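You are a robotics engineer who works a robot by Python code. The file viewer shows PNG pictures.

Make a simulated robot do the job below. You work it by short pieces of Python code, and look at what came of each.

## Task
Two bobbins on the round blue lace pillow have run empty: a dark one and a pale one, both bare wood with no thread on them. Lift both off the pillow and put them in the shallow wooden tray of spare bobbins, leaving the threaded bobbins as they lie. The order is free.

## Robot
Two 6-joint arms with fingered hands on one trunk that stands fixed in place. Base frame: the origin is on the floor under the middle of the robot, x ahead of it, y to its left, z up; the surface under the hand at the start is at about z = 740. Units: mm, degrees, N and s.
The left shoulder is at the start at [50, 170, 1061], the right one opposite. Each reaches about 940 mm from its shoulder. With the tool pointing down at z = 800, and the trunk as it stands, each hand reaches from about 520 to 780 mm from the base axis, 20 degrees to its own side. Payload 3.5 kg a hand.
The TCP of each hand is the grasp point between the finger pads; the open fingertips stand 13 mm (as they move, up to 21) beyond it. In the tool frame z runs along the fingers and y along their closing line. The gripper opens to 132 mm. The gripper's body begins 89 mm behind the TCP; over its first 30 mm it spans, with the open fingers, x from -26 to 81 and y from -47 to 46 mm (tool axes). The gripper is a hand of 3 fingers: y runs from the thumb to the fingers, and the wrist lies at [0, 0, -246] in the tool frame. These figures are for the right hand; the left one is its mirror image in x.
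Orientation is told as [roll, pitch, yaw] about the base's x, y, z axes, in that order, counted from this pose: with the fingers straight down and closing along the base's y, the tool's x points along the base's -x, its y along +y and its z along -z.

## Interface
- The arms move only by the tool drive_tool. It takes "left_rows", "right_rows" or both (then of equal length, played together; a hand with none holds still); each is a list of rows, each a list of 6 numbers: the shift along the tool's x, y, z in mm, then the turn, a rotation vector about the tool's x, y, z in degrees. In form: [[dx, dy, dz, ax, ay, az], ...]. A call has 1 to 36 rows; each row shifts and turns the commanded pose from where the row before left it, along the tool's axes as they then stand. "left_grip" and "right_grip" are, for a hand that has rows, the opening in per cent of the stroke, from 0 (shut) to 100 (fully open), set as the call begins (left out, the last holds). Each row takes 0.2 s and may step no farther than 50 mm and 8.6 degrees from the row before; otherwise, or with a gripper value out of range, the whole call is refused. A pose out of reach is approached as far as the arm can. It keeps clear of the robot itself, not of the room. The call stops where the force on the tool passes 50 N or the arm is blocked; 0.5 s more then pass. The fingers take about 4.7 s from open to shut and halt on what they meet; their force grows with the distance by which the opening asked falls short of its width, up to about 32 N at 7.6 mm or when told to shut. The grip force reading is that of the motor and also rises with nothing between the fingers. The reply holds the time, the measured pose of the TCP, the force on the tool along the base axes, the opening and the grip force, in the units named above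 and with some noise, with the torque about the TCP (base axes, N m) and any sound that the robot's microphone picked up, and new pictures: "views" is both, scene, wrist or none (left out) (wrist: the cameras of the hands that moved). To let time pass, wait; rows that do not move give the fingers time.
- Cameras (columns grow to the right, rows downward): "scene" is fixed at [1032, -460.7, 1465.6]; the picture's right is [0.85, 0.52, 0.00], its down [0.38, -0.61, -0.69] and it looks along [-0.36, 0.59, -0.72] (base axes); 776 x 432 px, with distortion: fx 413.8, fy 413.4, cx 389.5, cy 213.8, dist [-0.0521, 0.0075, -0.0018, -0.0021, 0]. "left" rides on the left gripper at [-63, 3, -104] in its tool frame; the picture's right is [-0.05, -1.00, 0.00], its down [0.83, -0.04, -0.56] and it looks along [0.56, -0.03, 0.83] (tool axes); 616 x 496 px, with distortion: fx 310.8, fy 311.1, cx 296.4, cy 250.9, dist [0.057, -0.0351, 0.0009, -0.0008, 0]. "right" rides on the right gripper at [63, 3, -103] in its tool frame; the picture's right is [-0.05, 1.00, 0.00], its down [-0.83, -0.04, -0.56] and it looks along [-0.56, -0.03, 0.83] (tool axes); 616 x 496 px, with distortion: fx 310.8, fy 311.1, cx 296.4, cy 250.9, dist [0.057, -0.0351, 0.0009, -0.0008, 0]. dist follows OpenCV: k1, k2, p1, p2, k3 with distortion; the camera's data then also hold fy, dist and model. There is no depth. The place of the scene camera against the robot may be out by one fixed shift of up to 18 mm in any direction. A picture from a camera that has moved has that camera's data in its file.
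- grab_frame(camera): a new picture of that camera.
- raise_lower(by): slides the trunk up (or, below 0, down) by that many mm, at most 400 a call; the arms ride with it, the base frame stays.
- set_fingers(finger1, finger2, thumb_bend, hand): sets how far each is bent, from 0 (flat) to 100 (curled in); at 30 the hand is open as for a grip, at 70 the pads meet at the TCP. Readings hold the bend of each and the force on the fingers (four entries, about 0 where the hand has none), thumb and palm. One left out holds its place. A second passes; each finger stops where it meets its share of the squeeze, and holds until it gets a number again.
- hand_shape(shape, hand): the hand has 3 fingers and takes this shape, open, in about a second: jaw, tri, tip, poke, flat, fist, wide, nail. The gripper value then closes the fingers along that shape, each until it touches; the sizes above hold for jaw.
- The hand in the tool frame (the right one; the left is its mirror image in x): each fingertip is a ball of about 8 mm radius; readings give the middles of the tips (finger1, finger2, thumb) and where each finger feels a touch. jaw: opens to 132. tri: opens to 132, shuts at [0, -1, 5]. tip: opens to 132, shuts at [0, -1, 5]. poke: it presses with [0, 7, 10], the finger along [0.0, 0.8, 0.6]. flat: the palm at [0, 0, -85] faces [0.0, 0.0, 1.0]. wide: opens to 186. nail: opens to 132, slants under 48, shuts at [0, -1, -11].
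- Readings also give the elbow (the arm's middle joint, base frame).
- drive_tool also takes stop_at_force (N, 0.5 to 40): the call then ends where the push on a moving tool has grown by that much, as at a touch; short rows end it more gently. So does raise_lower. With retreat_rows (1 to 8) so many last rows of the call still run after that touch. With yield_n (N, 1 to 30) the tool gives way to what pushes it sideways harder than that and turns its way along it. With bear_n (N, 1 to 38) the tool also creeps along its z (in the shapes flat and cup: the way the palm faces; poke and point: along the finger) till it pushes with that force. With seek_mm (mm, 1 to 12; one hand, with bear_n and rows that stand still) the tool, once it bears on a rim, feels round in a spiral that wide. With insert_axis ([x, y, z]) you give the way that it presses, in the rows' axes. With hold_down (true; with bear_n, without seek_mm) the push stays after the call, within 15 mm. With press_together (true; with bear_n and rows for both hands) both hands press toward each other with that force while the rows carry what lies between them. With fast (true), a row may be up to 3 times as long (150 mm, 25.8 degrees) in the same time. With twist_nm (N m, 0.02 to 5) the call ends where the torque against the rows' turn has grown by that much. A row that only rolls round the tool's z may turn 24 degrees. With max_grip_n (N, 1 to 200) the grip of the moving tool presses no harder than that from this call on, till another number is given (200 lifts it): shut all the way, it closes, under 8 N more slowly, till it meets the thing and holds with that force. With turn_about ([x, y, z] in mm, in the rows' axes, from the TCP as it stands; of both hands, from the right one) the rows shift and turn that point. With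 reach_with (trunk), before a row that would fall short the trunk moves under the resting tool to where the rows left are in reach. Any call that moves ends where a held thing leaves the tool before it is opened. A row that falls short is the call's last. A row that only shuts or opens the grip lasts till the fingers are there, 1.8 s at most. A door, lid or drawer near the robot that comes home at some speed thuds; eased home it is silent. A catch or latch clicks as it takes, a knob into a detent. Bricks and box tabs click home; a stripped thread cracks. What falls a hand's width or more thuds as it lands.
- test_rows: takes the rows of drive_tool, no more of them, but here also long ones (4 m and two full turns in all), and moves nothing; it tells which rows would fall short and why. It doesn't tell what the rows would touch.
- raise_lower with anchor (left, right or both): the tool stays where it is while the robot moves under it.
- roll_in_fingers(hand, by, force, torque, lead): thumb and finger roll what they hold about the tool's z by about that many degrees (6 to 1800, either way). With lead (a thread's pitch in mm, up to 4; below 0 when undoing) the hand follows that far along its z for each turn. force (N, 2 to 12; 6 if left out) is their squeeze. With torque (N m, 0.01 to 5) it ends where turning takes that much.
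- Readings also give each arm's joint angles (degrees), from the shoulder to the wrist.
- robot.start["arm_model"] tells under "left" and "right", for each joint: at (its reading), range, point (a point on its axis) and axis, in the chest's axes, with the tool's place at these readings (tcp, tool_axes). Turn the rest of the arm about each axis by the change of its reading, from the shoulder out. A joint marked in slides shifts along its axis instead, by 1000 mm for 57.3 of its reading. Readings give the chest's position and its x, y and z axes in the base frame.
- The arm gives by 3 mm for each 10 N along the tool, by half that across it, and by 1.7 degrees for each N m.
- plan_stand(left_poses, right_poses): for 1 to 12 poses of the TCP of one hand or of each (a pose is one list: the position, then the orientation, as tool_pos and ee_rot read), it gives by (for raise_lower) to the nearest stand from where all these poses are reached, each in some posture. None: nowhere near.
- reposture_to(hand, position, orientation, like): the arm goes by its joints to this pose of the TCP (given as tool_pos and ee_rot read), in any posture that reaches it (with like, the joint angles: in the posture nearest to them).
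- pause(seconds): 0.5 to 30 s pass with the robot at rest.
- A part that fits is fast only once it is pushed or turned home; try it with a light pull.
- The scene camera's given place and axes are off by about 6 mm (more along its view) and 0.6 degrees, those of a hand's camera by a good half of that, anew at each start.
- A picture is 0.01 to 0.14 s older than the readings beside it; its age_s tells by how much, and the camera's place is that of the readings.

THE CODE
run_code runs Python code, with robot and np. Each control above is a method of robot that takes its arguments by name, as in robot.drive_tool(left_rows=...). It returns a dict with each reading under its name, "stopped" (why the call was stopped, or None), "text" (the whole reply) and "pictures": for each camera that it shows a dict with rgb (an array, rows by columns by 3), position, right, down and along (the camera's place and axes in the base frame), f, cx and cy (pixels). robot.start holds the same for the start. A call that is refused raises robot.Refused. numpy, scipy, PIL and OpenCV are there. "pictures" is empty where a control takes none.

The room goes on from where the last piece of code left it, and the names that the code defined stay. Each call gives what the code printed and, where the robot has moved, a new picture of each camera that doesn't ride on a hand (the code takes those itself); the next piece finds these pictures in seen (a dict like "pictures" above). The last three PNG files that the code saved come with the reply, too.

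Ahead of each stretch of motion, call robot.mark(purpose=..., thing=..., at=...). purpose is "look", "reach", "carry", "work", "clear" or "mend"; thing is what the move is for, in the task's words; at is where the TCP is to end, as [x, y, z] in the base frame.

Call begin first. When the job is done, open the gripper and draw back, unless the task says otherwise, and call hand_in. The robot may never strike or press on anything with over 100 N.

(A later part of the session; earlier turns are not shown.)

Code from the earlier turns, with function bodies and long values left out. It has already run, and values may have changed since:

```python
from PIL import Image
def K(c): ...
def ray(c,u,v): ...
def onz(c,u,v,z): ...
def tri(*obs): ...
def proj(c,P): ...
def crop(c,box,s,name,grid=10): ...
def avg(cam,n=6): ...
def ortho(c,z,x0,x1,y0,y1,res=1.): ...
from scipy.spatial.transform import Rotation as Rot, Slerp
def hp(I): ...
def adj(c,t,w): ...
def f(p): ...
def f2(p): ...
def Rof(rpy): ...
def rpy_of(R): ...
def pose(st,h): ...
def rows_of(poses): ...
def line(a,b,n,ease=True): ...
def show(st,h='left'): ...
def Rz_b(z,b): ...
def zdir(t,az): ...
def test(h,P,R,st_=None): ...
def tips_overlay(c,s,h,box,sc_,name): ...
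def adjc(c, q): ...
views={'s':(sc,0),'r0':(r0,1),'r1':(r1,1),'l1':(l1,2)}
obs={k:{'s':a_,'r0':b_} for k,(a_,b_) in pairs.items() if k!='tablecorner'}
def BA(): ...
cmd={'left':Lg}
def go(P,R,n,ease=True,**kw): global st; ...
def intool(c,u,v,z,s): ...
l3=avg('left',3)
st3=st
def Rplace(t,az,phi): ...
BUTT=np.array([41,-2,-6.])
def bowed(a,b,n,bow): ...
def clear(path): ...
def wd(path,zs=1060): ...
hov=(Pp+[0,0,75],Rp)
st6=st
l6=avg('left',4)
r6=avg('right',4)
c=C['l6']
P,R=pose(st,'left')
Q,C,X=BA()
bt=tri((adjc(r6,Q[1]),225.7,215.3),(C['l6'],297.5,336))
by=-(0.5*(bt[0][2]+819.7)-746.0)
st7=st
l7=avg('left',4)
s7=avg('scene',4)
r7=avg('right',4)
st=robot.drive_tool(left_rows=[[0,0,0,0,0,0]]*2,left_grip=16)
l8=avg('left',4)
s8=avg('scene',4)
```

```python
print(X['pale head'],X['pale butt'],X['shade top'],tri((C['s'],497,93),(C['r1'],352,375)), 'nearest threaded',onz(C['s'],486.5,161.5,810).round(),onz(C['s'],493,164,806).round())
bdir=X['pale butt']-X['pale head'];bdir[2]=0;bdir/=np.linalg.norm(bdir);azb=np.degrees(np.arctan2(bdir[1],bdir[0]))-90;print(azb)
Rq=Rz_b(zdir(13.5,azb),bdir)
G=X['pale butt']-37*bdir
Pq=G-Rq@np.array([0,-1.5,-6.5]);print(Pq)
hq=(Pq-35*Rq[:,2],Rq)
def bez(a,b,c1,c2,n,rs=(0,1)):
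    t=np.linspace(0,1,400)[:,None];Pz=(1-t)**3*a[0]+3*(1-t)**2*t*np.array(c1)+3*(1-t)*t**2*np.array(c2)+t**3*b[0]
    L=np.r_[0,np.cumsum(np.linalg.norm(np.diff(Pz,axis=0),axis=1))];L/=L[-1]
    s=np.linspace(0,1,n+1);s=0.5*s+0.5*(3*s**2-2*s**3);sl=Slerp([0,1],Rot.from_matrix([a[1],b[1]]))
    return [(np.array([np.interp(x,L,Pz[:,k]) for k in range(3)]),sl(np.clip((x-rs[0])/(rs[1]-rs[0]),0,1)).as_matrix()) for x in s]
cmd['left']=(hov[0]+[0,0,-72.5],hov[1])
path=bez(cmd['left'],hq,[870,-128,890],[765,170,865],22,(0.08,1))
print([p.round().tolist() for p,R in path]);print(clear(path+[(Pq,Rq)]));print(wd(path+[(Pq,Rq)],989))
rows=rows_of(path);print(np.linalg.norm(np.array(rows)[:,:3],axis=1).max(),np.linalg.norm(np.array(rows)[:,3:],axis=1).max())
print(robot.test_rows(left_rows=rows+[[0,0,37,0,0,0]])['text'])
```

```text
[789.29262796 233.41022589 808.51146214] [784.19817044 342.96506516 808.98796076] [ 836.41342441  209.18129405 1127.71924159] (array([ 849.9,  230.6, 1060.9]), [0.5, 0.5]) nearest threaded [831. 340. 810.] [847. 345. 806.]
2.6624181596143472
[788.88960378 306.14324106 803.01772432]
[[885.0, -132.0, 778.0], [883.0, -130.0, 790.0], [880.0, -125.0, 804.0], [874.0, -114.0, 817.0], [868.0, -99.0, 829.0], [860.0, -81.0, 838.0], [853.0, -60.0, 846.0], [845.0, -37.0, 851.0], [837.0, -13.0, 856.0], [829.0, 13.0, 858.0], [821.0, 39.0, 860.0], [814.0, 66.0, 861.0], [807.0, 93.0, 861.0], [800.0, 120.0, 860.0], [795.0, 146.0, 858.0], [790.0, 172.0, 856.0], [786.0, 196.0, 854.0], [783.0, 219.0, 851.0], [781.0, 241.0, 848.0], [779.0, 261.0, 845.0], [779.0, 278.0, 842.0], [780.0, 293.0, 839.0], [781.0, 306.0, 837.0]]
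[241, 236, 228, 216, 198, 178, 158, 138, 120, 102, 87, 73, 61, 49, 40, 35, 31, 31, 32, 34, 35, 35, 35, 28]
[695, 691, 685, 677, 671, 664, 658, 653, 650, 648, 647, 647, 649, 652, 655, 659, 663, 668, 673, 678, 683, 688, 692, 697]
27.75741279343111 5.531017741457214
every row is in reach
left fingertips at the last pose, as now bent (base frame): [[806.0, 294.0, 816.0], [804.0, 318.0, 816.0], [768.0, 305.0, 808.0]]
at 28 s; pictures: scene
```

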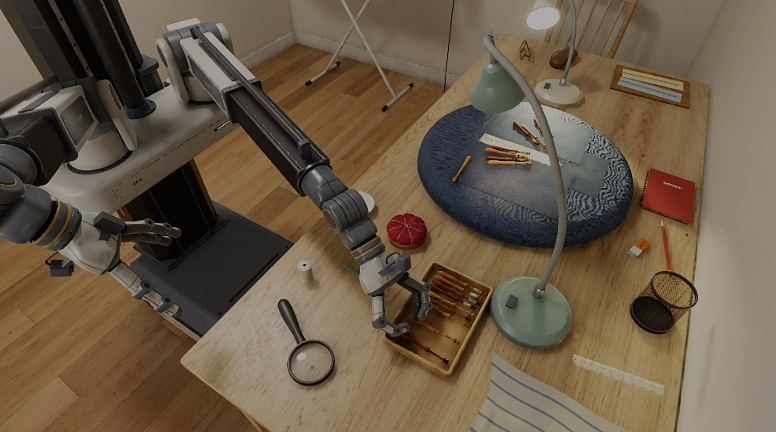

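```python
Rq=Rz_b(zdir(14,azb),bdir);Pq=G-Rq@np.array([0,-1.5,-6.5]);hq=(Pq-33*Rq[:,2],Rq)
path=bez(cmd['left'],hq,[870,-128,890],[740,170,865],22,(0.08,1))
print(clear(path+[(Pq,Rq)]))
robot.mark(purpose='reach',thing='pale empty bobbin',at=[float(v) for v in Pq.round()])
st=robot.drive_tool(left_rows=rows_of(path),left_grip=13); show(st); cmd['left']=hq; st9=st
print(hq[0],rpy_of(Rq))
l9=avg('left',6);r9=avg('right',4)
crop(l9,(0,0,616,496),2,'a.png',50)
crop(r9,(290,260,470,440),6,'b.png')
```

```text
[241, 236, 228, 217, 199, 181, 162, 143, 126, 110, 95, 83, 71, 60, 52, 47, 42, 41, 41, 41, 39, 38, 36, 30]
stopped None t 33.2
  left_tool_pos [781.9, 305.4, 835.6]
  left_ee_rot [13.8, 0.1, -87.3]
  left_ft_force [0.0, 0.6, 0.0]
  left_moment [0.0, -0.01, 0.02]
  left_finger_gap 16.9
  left_gripper_force 0.1
  left_shape nail
  left_bend [70.0, 70.0, 54.0]
  left_finger forces [0.1, 0.0, 0.1, 0.1, 0.0, 0.0]
  left_fingertips [[-11.0, 17.7, -10.5], [12.5, 16.3, -9.8], [0.2, -17.7, -12.5]]
  left_joint angles [11.1, 97.3, 0.0, 15.5, 1.9, -83.6, -8.4]
  left_elbow [625.9, 284.0, 1062.5]
  chest position [1.1, 0.7, 987.7]
[780.96672891 305.77481599 835.06368035] [ 14.           0.         -87.33758184]
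at 33 s; pictures: scene, a.png, b.png
```

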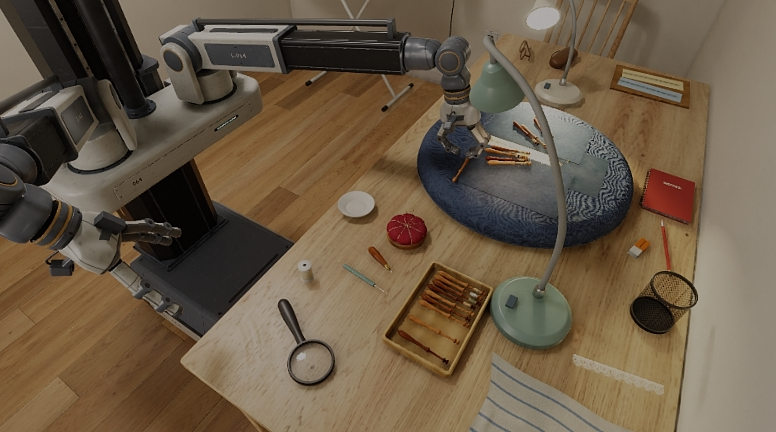

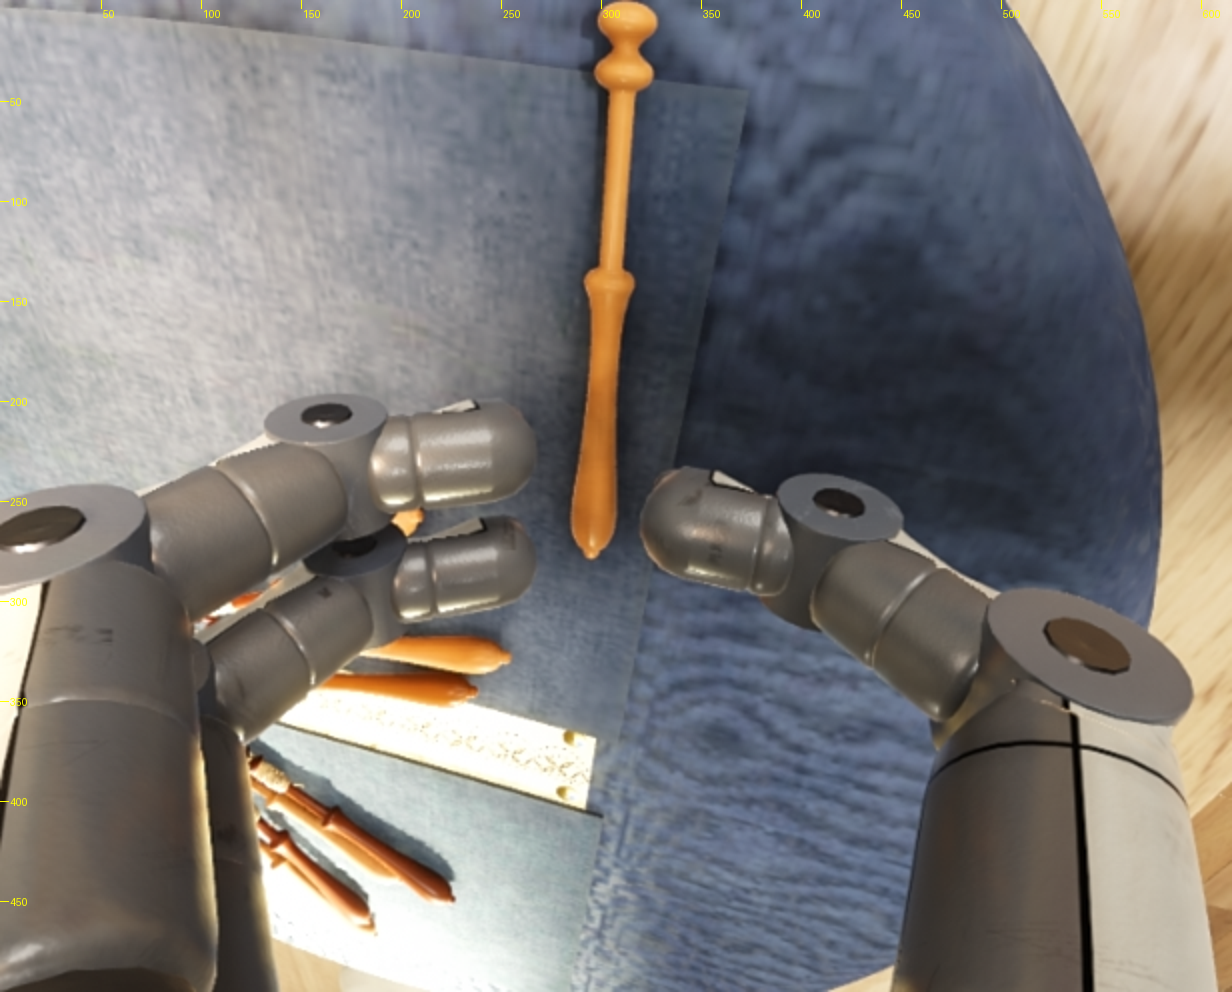

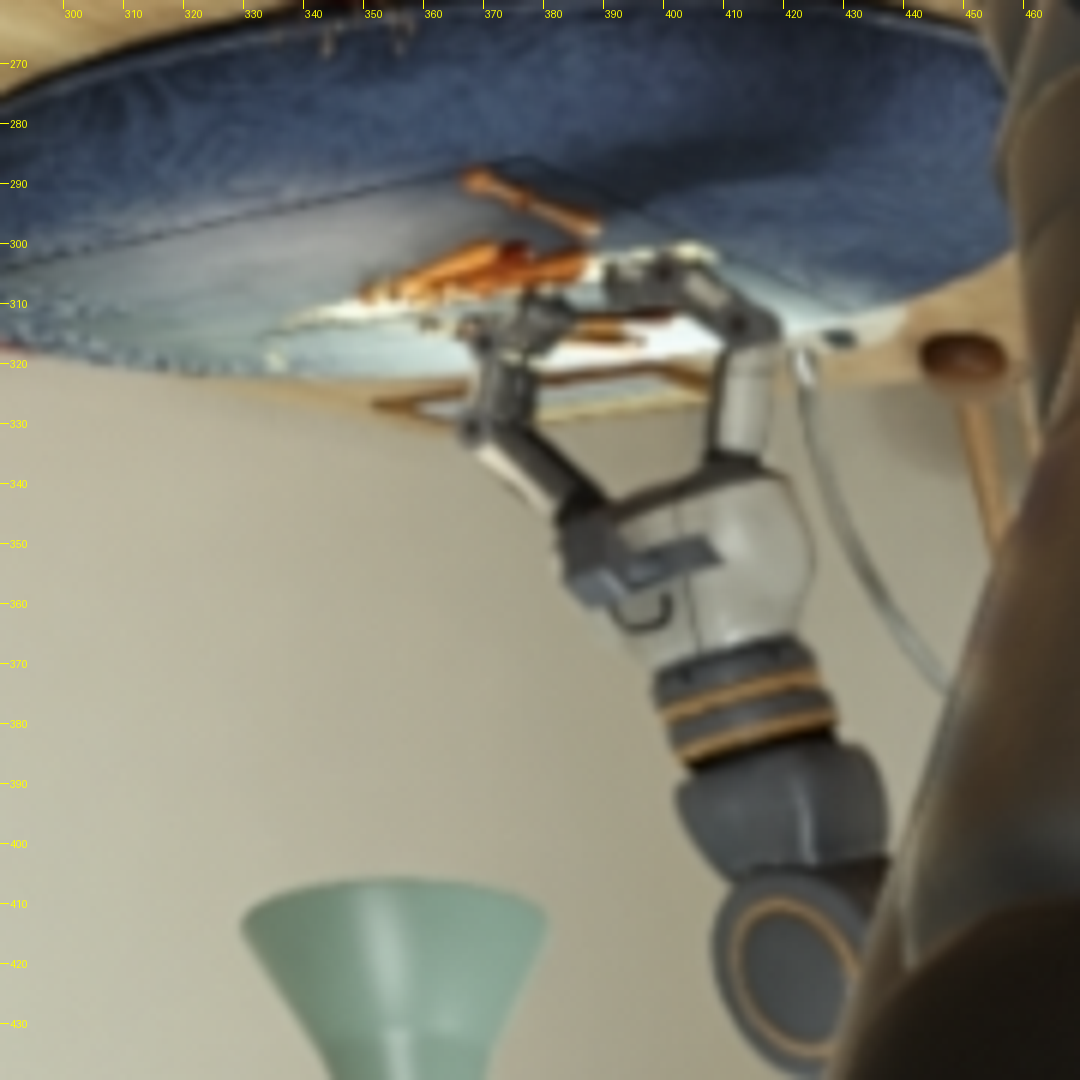

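```python
c=adjc(l9,Q[2]);P,R=pose(st,'left')
pb=onz(c,296,278.5,808.7);pc=onz(c,304.7,141,808.7)
tb,tc=R.T@(pb-P),R.T@(pc-P);print(pb,pc,tb,tc)
mid=np.mean([intool(c,268,227,-11,st)[1]*.5+intool(c,267.5,283,-11,st)[1]*.5,intool(c,320,262,-11,st)[1]]);print(mid)
dy=float(np.interp(0,[tc[0],tb[0]],[tc[1],tb[1]])-mid);print(dy);assert abs(dy)<3
rows=[[0,dy/4,5,0,0,0]]*4+[[0,0,3,0,0,0],[0,0,2.5,0,0,0],[0,0,2,0,0,0]]+[[0,0,1.5,0,0,0]]*6
st=robot.drive_tool(left_rows=rows,stop_at_force=2.5); show(st); st10=st
l10=avg('left',3)
crop(l10,(120,0,480,400),3,'a.png',50)
```

```text
[783.09041091 342.6531882  808.7       ] [786.95587616 274.57175052 808.7       ] [37.10875054 -3.57303339 26.88868116] [-31.07909272  -2.90942727  26.92913067]
-0.1571563928021682
-3.0547335344260462
Traceback (most recent call last):
  File "code24", line 6, in <module>
    dy=float(np.interp(0,[tc[0],tb[0]],[tc[1],tb[1]])-mid);print(dy);assert abs(dy)<3
                                                                            ^^^^^^^^^
AssertionError
at 33 s; pictures: none, as the robot has not moved
```

```python
dy=-2.6
rows=[[0,dy/4,5,0,0,0]]*4+[[0,0,3,0,0,0],[0,0,2.5,0,0,0],[0,0,2,0,0,0]]+[[0,0,1.5,0,0,0]]*6
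st=robot.drive_tool(left_rows=rows,stop_at_force=2.5); show(st); st10=st
l10=avg('left',3)
crop(l10,(120,0,480,400),3,'a.png',50)
```

```text
stopped stopped in row 13 (left hand): the force on the tool changed by as much as was asked; the commanded pose now lies on the row's line, as far along as the tool got t 36.3
  left_tool_pos [785.6, 305.4, 804.0]
  left_ee_rot [13.8, 0.1, -87.3]
  left_ft_force [0.1, -0.4, 0.8]
  left_moment [0.0, 0.03, 0.0]
  left_finger_gap 17.3
  left_gripper_force 0.0
  left_shape nail
  left_bend [70.0, 70.0, 54.0]
  left_finger forces [0.0, 0.1, 0.1, 0.0, 0.0, 0.1]
  left_fingertips [[-11.0, 17.7, -10.5], [12.5, 16.3, -9.8], [0.2, -17.7, -12.5]]
  left_joint angles [11.0, 94.6, 0.0, 15.5, 1.9, -80.9, -8.4]
  left_elbow [628.3, 283.4, 1037.4]
  chest position [1.0, 0.7, 987.6]
at 36 s; pictures: scene, a.png
```

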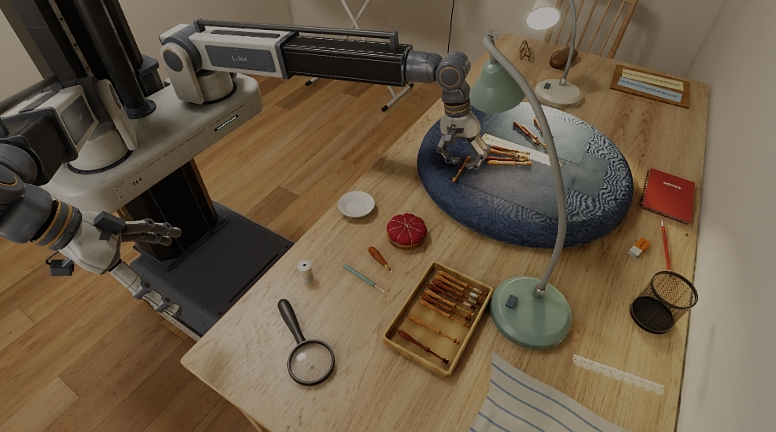

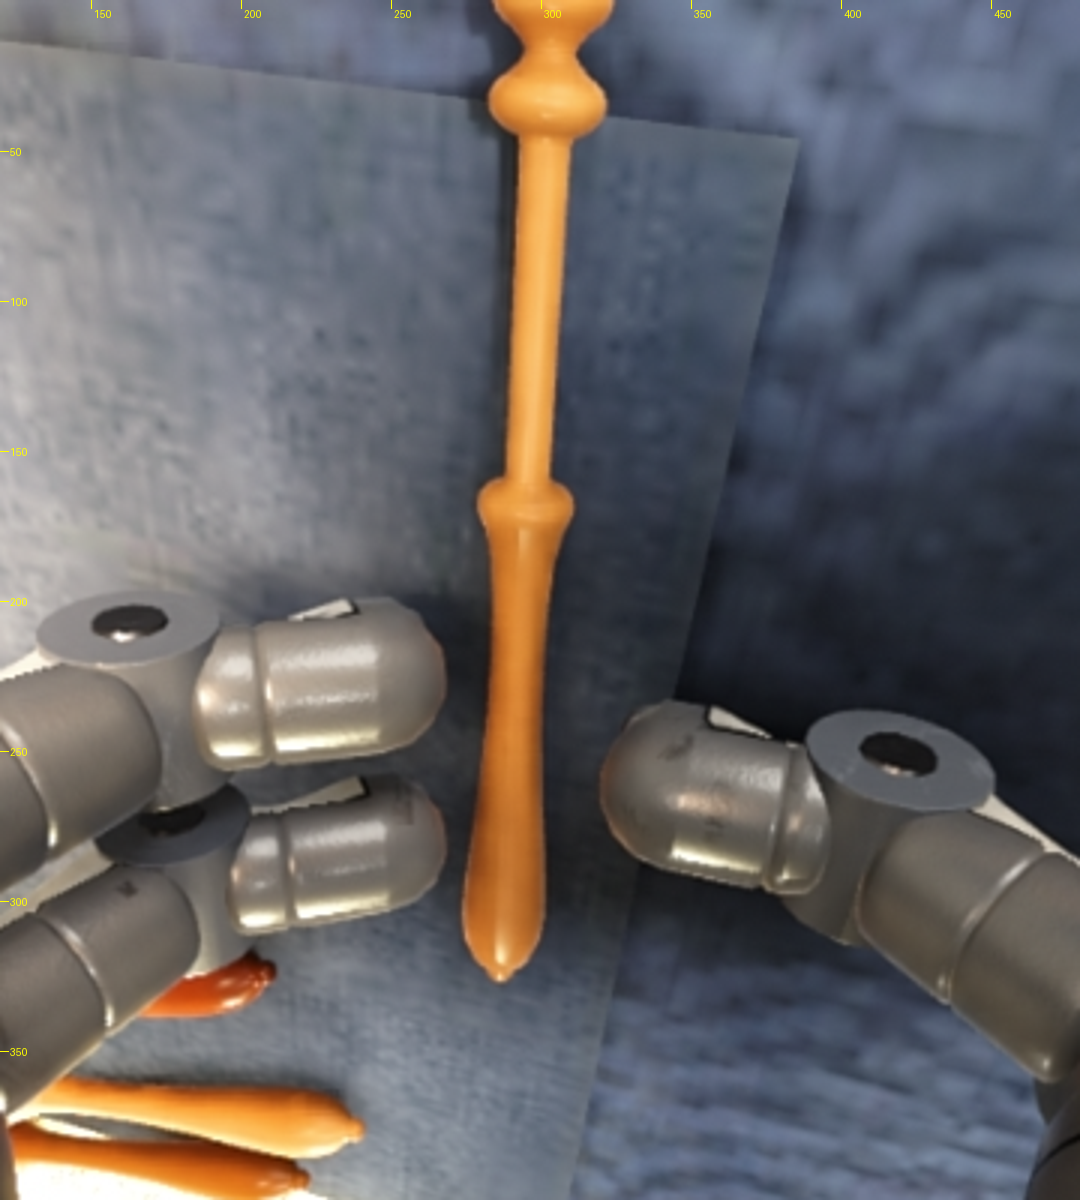

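```python
st=robot.drive_tool(left_rows=[[0,0,0,0,0,0]]*4,left_grip=7,max_grip_n=5,bear_n=4); show(st)
l11=avg('left',3)
crop(l11,(120,0,480,400),3,'a.png',50)
```

```text
stopped None t 38.0
  left_tool_pos [786.2, 305.5, 801.7]
  left_ee_rot [13.8, 0.1, -87.3]
  left_ft_force [0.1, 0.2, 5.2]
  left_mean force [0.12, -0.07, 1.97]
  left_moment [-0.01, 0.04, 0.0]
  left_finger_gap 8.9
  left_gripper_force 0.0
  left_shape nail
  left_bend [73.0, 72.0, 58.0]
  left_finger forces [0.0, 0.0, 0.1, 0.0, 0.3, 0.1]
  left_fingertips [[-11.6, 11.7, -11.0], [11.6, 13.0, -11.2], [-0.2, -11.9, -11.8]]
  left_touch [None, None, [0.2, -34.7, -7.7]]
  left_joint angles [11.0, 94.4, 0.0, 15.6, 1.9, -80.7, -8.4]
  left_elbow [627.1, 281.9, 1033.6]
  chest position [0.7, 0.6, 987.7]
at 38 s; pictures: scene, a.png
```

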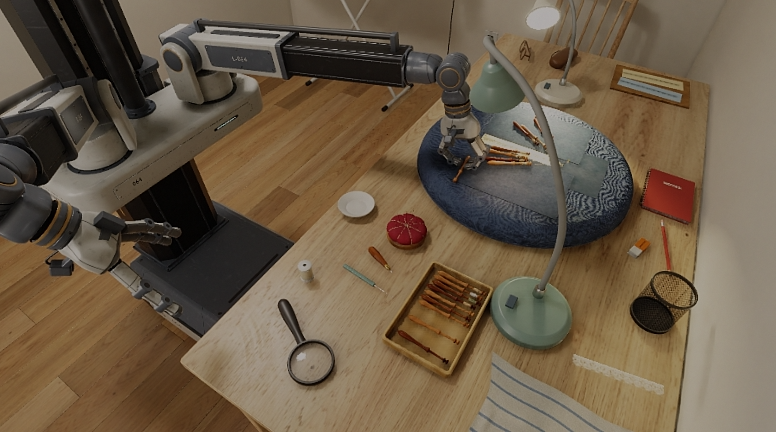

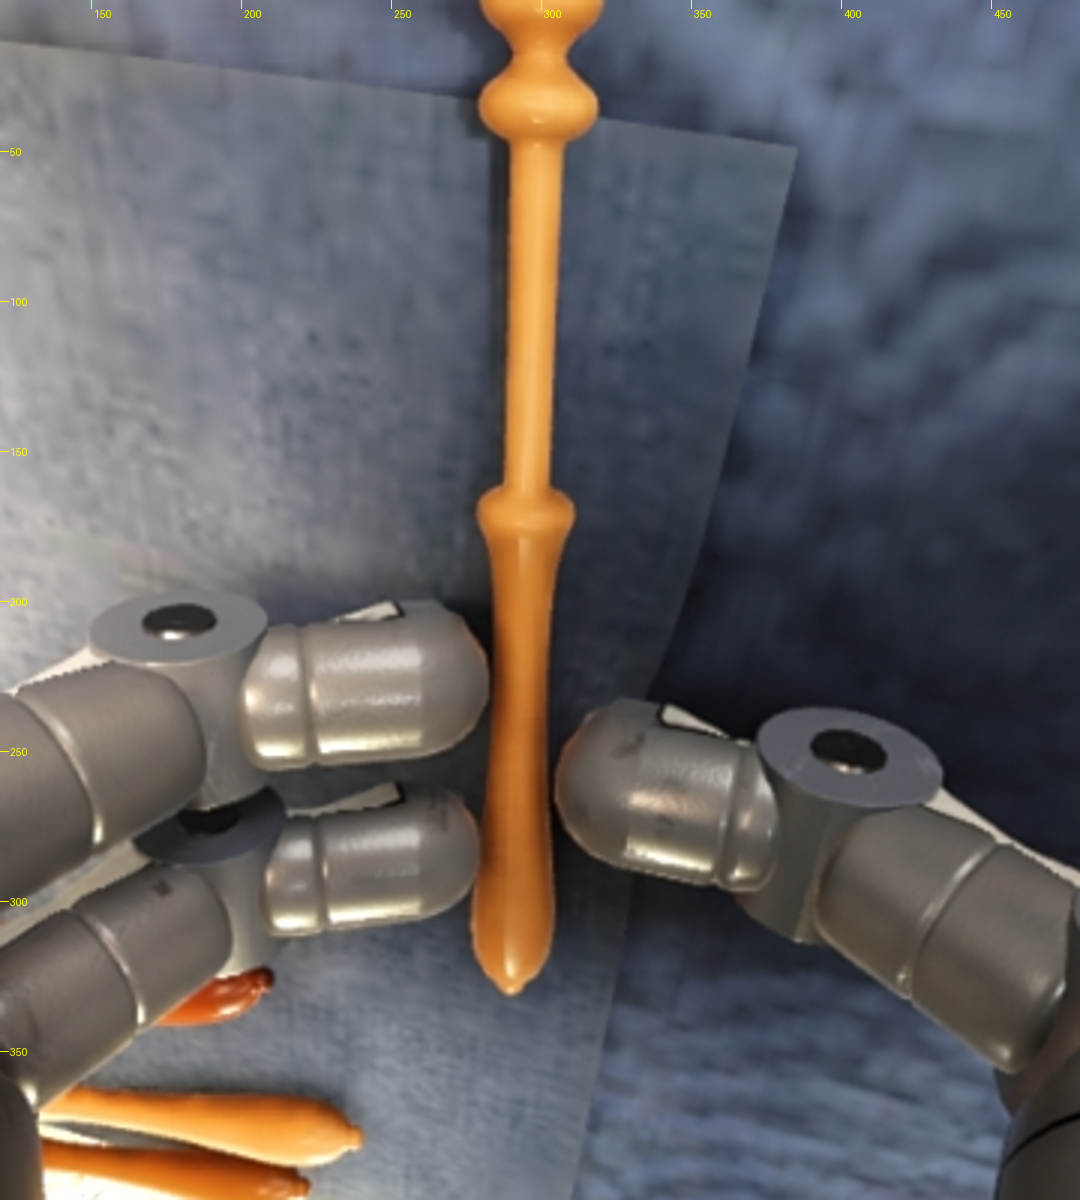

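```python
st=robot.drive_tool(left_rows=[[0,0,0,0,0,0]]*3,left_grip=0,max_grip_n=5,bear_n=4); show(st)
l12=avg('left',3)
crop(l12,(120,0,480,400),3,'a.png',50)
```

```text
stopped None t 39.1
  left_tool_pos [786.2, 305.6, 801.4]
  left_ee_rot [13.8, 0.1, -87.3]
  left_ft_force [-1.0, 0.6, 2.6]
  left_mean force [-0.58, 0.17, 3.36]
  left_moment [0.01, -0.01, 0.01]
  left_finger_gap 3.0
  left_gripper_force 5.2
  left_shape nail
  left_bend [74.0, 74.0, 89.0]
  left_finger forces [2.1, 2.2, 0.0, 0.0, 4.1, 0.0]
  left_fingertips [[-11.7, 8.9, -11.1], [12.2, 10.4, -10.8], [0.1, -9.6, -13.0]]
  left_touch [[-11.8, 1.8, -8.0], [12.0, 4.5, -8.1], [1.0, -2.9, -7.9]]
  left_joint angles [11.0, 94.4, 0.0, 15.6, 1.9, -80.7, -8.4]
  left_elbow [627.1, 281.9, 1033.6]
  chest position [0.8, 0.7, 987.7]
at 39 s; pictures: scene, a.png
```

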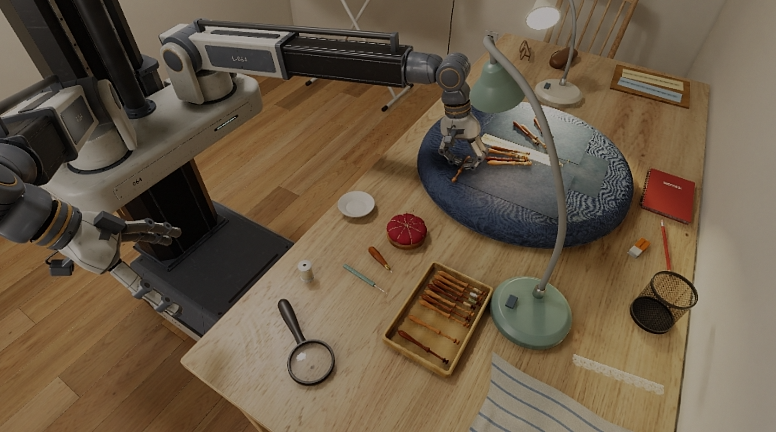

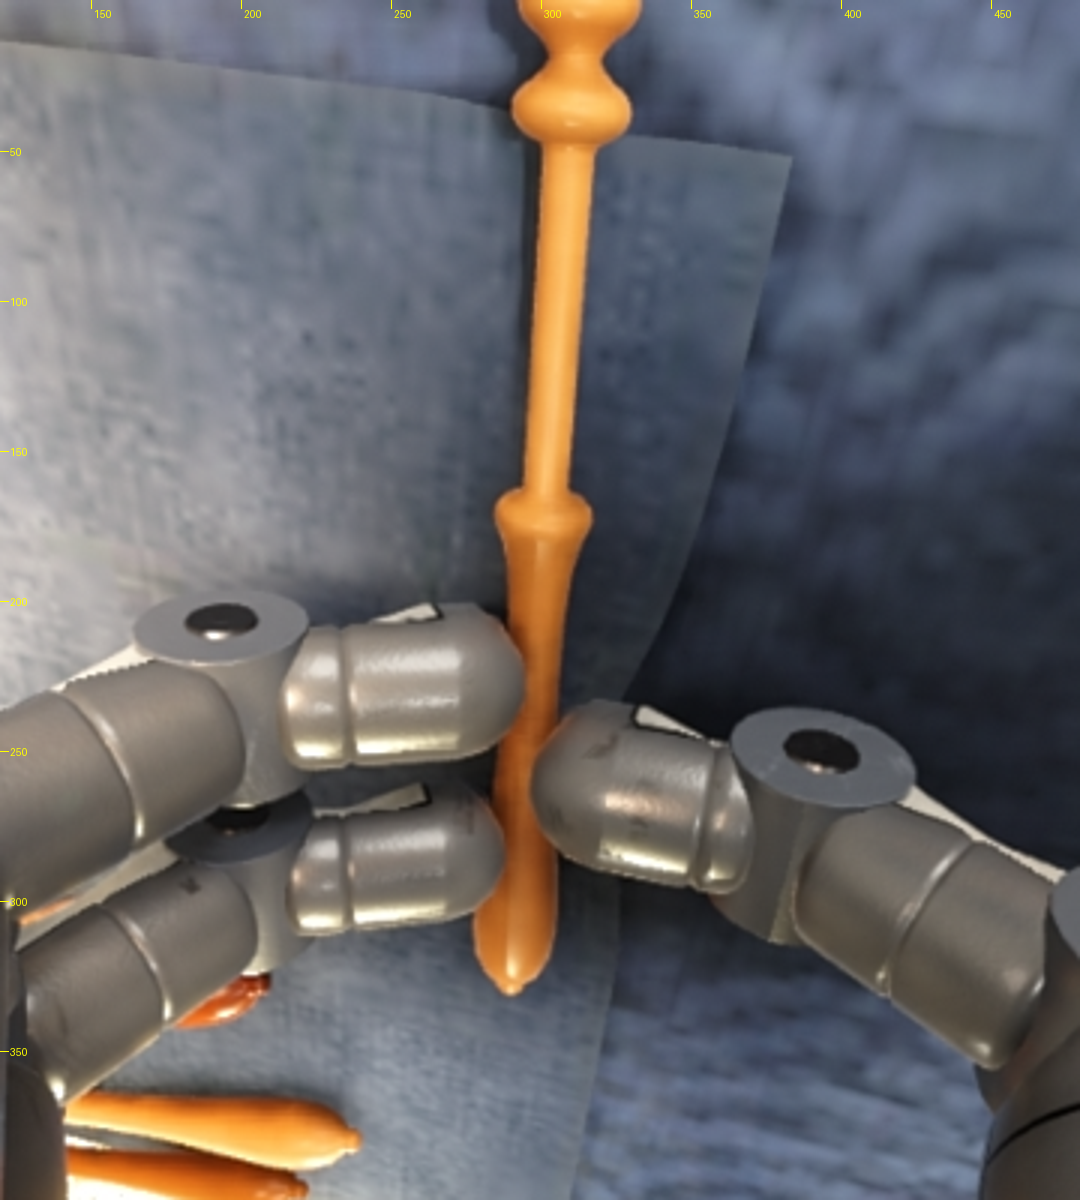

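```python
robot.mark(purpose='carry',thing='pale empty bobbin',at=[884,-86,773])
st=robot.drive_tool(left_rows=[[0,0,-8,0,0,0]]*6); show(st)
cmd['left']=pose(st,'left')
l13=avg('left',3)
crop(l13,(0,0,616,496),2,'a.png',50)
```

```text
stopped None t 40.9
  left_tool_pos [775.4, 304.9, 847.6]
  left_ee_rot [13.8, 0.1, -87.3]
  left_ft_force [-0.4, -1.4, 0.0]
  left_moment [0.01, -0.02, 0.01]
  left_finger_gap 2.5
  left_gripper_force 5.0
  left_shape nail
  left_bend [74.0, 74.0, 88.0]
  left_finger forces [1.5, 1.7, 0.0, 0.0, 3.3, 0.0]
  left_fingertips [[-11.7, 8.9, -11.1], [12.2, 10.4, -10.8], [-0.1, -10.0, -11.8]]
  left_touch [[-10.8, 1.5, -6.5], [13.3, 3.7, -7.0], [2.0, -3.2, -6.8]]
  left_joint angles [11.1, 98.3, 0.0, 15.2, 2.0, -84.6, -8.4]
  left_elbow [620.1, 284.1, 1075.0]
  chest position [1.0, 0.8, 987.6]
at 41 s; pictures: scene, a.png
```

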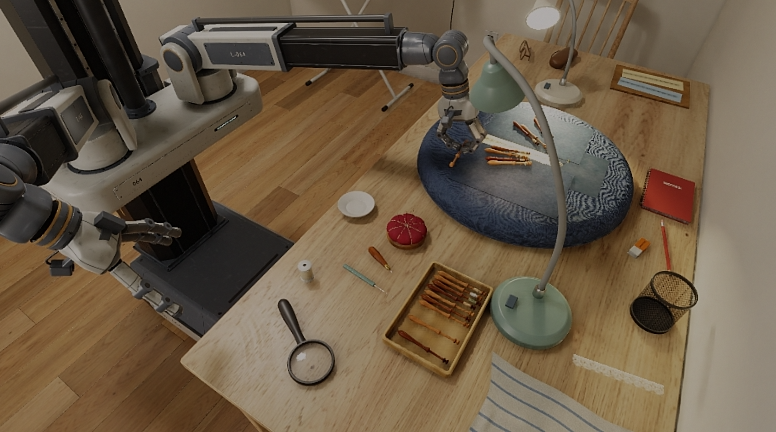

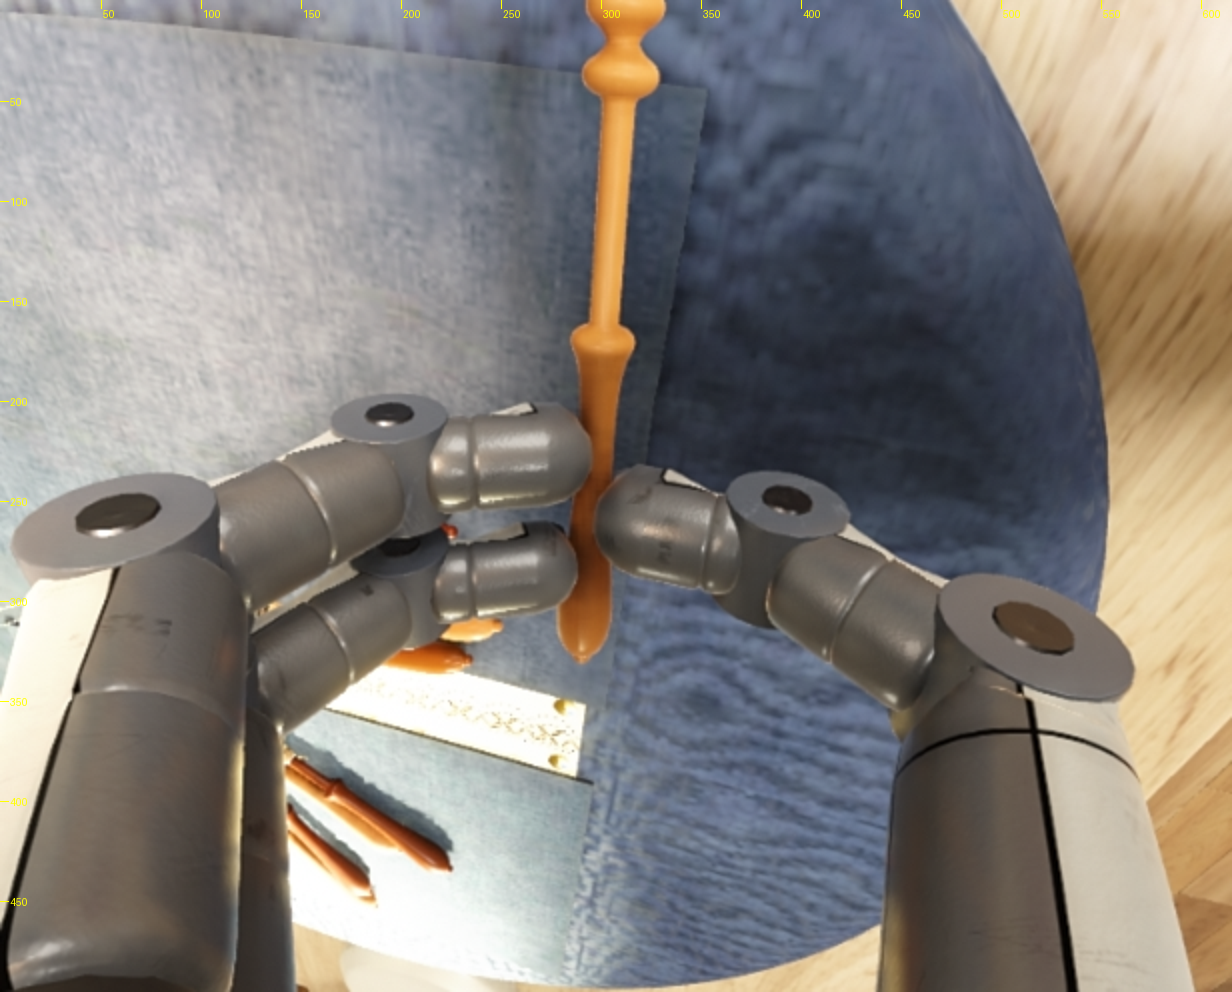

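```python
c13=adjc(l13,Q[2])
B2=BUTT+intool(c13,291,331,-6.5,st)-intool(C['l6'],297.5,336,-6,st6)
col=intool(c13,301.5,171,-6,st)+BUTT-intool(C['l6'],297.5,336,-6,st6);print(B2,col)
c8=adjc(l8,Q[2]);print('dark now',onz(c8,321.5,321,751),onz(c8,292.5,108,751))
Rp2=Rplace(51.5,-18,3)
Pp2=np.array([854.5,-122,748.])-Rp2@B2;bd=Rp2@(col-B2);print(Pp2,np.degrees(np.arctan2(bd[1],bd[0])))
hov2=(Pp2+[0,0,22],Rp2)
path=bez(cmd['left'],hov2,[735,170,868],[865,-120,885],22,(0,0.95))
print(clear(path));print(wd(path+[(Pp2,Rp2)],989));print([round((p+R@B2)[2]) for p,R in path]);print([round(p[1]) for p,R in path])
rows=rows_of(path)
t=robot.test_rows(left_rows=rows_of(path+[(Pp2,Rp2)]))['text'];print(t)
assert t.startswith('every') and min(clear(path))>28
st=robot.drive_tool(left_rows=rows); show(st); cmd['left']=hov2
l14=avg('left',5);s14=avg('scene',4);r14=avg('right',4)
crop(l14,(0,0,616,496),2,'a.png',50)
crop(r14,(150,170,310,300),7,'c.png')
```

```text
[34.52730724  2.2981489  -6.5       ] [-33.62704475   2.61463443  -6.        ]
dark now [ 858.77361207 -144.70236024  751.        ] [ 969.54651137 -152.33324569  751.        ]
[ 881.32527231 -124.62859025  770.65307291] 3.2099484853749503
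[42, 44, 44, 44, 43, 44, 45, 48, 52, 58, 69, 81, 95, 108, 123, 139, 155, 172, 190, 206, 220, 228, 232]
[687, 681, 674, 667, 661, 655, 650, 646, 642, 639, 637, 636, 637, 638, 642, 646, 652, 659, 666, 674, 680, 687, 691, 693]
[855, 855, 856, 857, 857, 858, 858, 857, 857, 855, 854, 852, 849, 846, 841, 837, 831, 824, 816, 806, 794, 782, 770]
[305, 293, 279, 261, 242, 221, 198, 174, 149, 123, 97, 71, 45, 20, -5, -28, -50, -71, -89, -104, -116, -122, -125]
every row is in reach
left fingertips at the last pose, as now bent (base frame): [[882.0, -114.0, 783.0], [867.0, -113.0, 764.0], [871.0, -132.0, 777.0]]
stopped None t 46.3
  left_tool_pos [881.1, -124.5, 789.8]
  left_ee_rot [-16.1, -49.9, 2.8]
  left_ft_force [0.2, -0.1, 0.8]
  left_moment [0.0, -0.02, 0.0]
  left_finger_gap 2.5
  left_gripper_force 5.1
  left_shape nail
  left_bend [74.0, 74.0, 88.0]
  left_finger forces [1.5, 1.7, 0.0, 0.1, 3.2, 0.1]
  left_fingertips [[-11.7, 8.9, -11.1], [12.1, 8.6, -11.0], [-0.1, -10.0, -11.8]]
  left_touch [[-11.2, 2.8, -6.1], [13.0, 3.4, -6.5], [1.4, -3.6, -6.1]]
  left_joint angles [-20.0, 86.3, 0.0, 15.4, -2.9, -34.6, 106.9]
  left_elbow [600.6, -28.8, 947.3]
  chest position [1.0, 0.3, 987.6]
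at 46 s; pictures: scene, a.png, c.png
```

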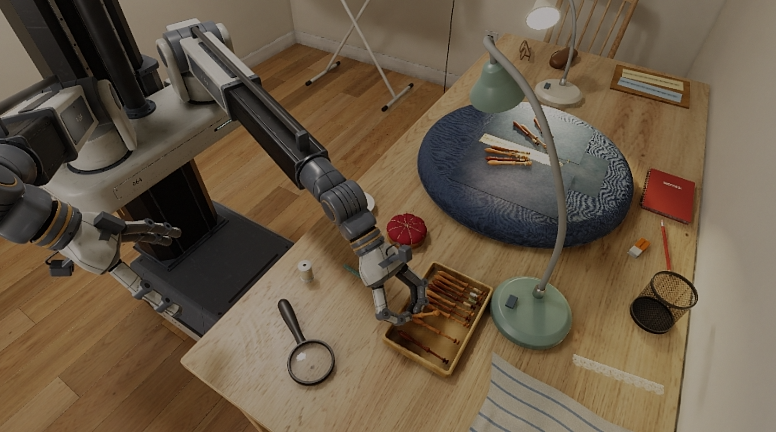

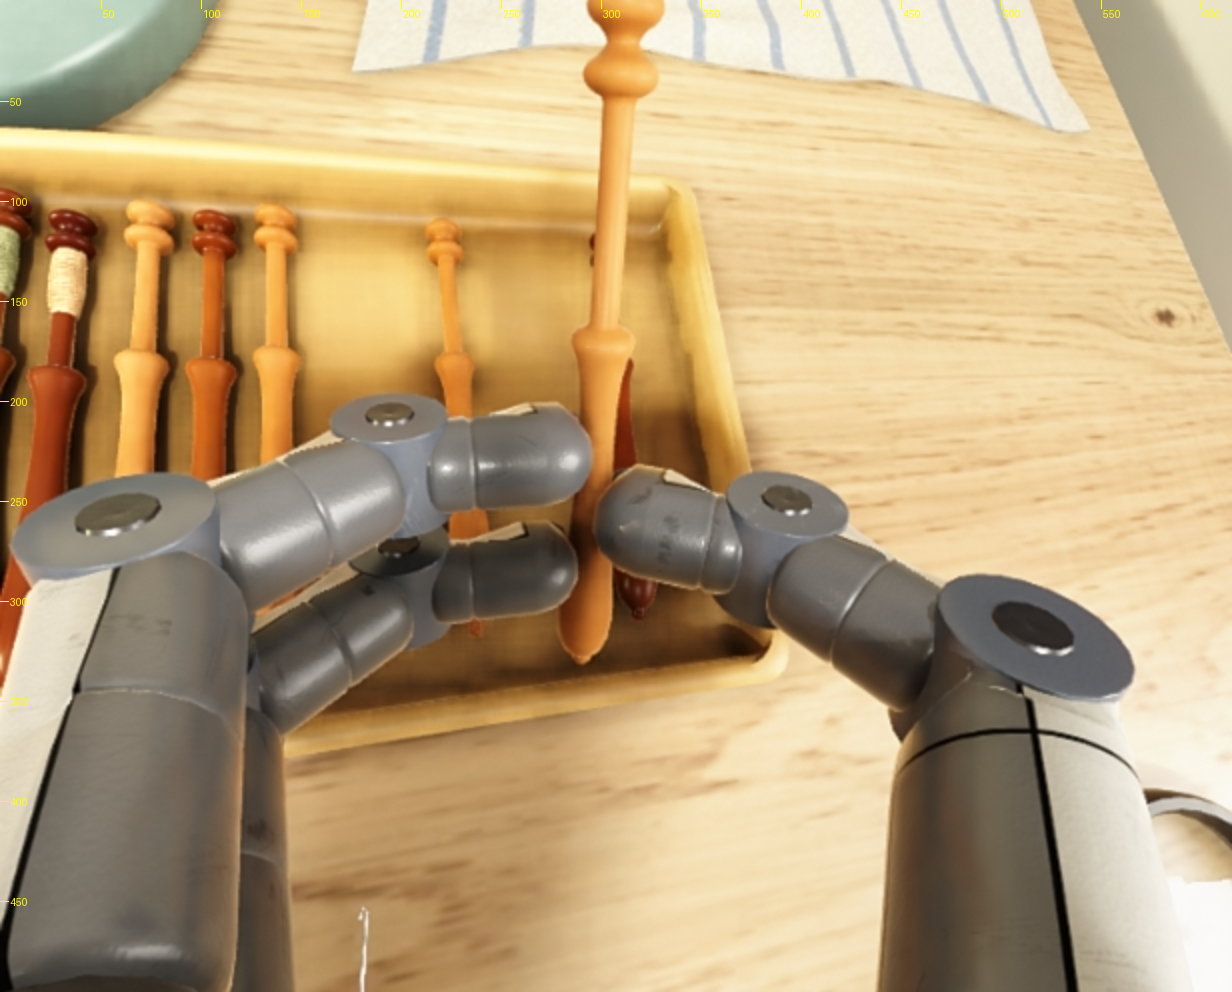

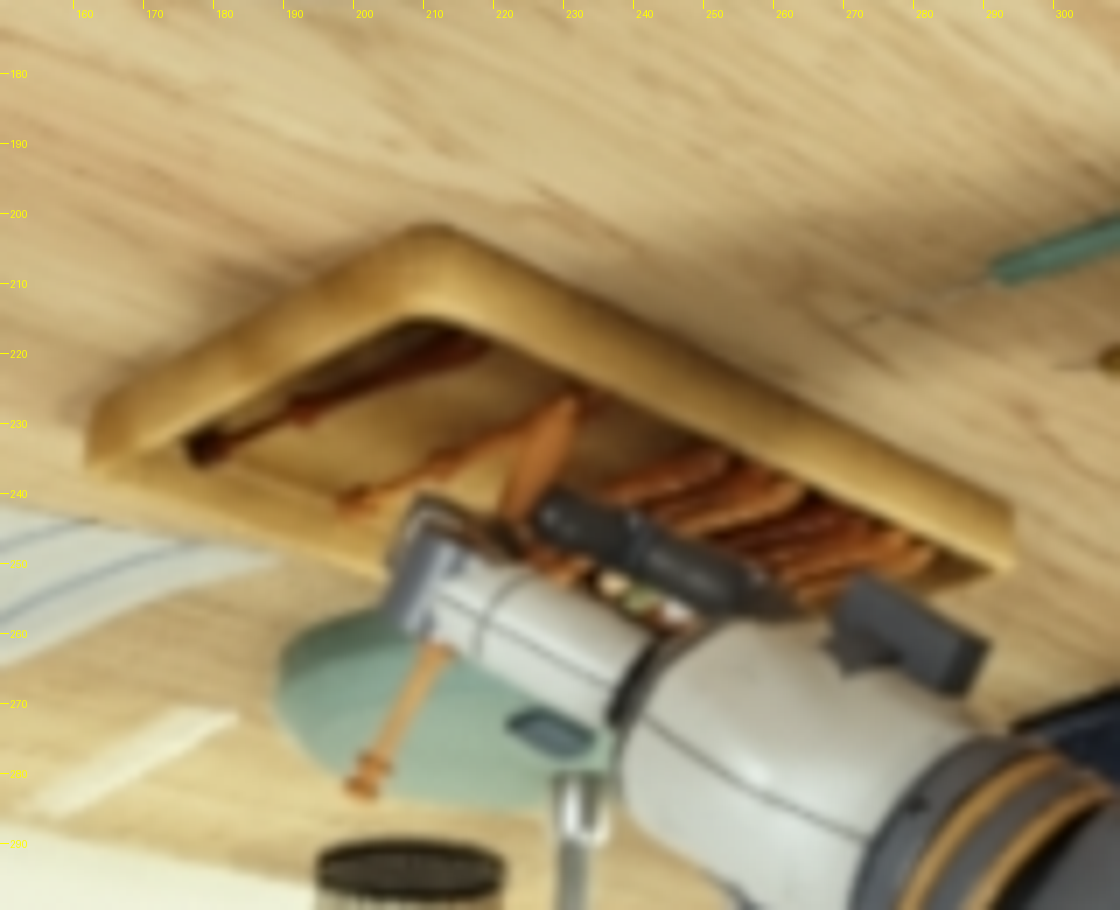

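```python
c14=adjc(l14,Q[2]);P,R=pose(st,'left')
print(tri((c14,291.5,331),(adjc(r14,Q[1]),231.5,225.5)),P+R@B2)
ct=adjc(dict(l14,position=np.array([-63,3,-104.]),right=R.T@l14['right'],down=R.T@l14['down'],along=R.T@l14['along']),Q[2])
bd_,bp_=onz(ct,297.5,336,-6),onz(ct,291.5,331,-6.5);print(bd_,bp_,onz(ct,301.5,171,-6))
P7,R7=pose(st7,'left');print('dark at release',P7+R7@bd_,'pale now',P+R@bp_)
print('lone',onz(c14,239,319,750.5),'dark',onz(c14,320,309,751),'rim',onz(c14,290,352,761))
print('finger2 now',P+R@np.array(st['left_fingertips'][1]),'before',P7+R7@np.array(st7['left_fingertips'][1]))
print(l14['position']-(P+R@[-63,3,-104]),l7['position']-(P7+R7@[-63,3,-104]))
```

```text
(array([ 848.8, -125.8,  762. ]), [0.0, 0.0]) [ 854.4064119  -121.79018168  767.00141072]
[44.417799   -3.14084054 -6.        ] [40.88068111 -0.34956601 -6.5       ] [-28.82485034   0.31884467  -6.        ]
dark at release [ 853.58986031 -131.73396419  746.00195734] pale now [ 849.88223369 -124.55836087  762.61452695]
lone [ 857.21786678 -105.35161813  750.5       ] dark [ 857.23820617 -143.57407747  751.        ] rim [ 840.55407013 -124.34327987  761.        ]
finger2 now [ 866.51037673 -113.8868672   785.81574285] before [ 871.04927489 -120.76306849  773.59422505]
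[-1.07680292 -1.46491568 -1.31567134] [ 1.19542943 -2.41684327 -1.48448228]
at 46 s; pictures: none, as the robot has not moved
```

```python
d=np.array([3.0,1.5,-16.3])
fr=[.28,.26,.2,.14,.12];fx=[.5,.35,.15,0,0]
rows=[[float(v) for v in R.T@np.array([d[0]*a,d[1]*a,d[2]*b_])]+[0,0,0] for a,b_ in zip(fx,fr)]
st=robot.drive_tool(left_rows=rows,stop_at_force=2.0); show(st)
P,R=pose(st,'left');print(P+R@bp_)
l15=avg('left',5);r15=avg('right',4)
crop(l15,(0,0,616,496),2,'a.png',50)
crop(r15,(150,170,310,300),7,'c.png')
```

```text
stopped None t 47.7
  left_tool_pos [885.2, -123.5, 774.5]
  left_ee_rot [-16.1, -49.9, 2.8]
  left_ft_force [0.3, -0.1, -0.3]
  left_moment [0.02, -0.02, -0.06]
  left_finger_gap 2.5
  left_gripper_force 4.5
  left_shape nail
  left_bend [74.0, 74.0, 88.0]
  left_finger forces [1.5, 1.7, 0.0, 0.0, 3.3, 0.0]
  left_fingertips [[-11.7, 8.9, -11.1], [12.1, 8.6, -11.0], [-0.1, -10.0, -11.8]]
  left_touch [[-11.1, 2.4, -6.2], [13.1, 3.8, -7.1], [1.8, -2.5, -6.5]]
  left_joint angles [-19.7, 85.0, 0.0, 15.6, -2.6, -33.3, 106.5]
  left_elbow [604.2, -30.0, 940.0]
  chest position [1.1, 0.3, 987.6]
[ 853.98223369 -123.55836087  747.31452695]
at 48 s; pictures: scene, a.png, c.png
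```

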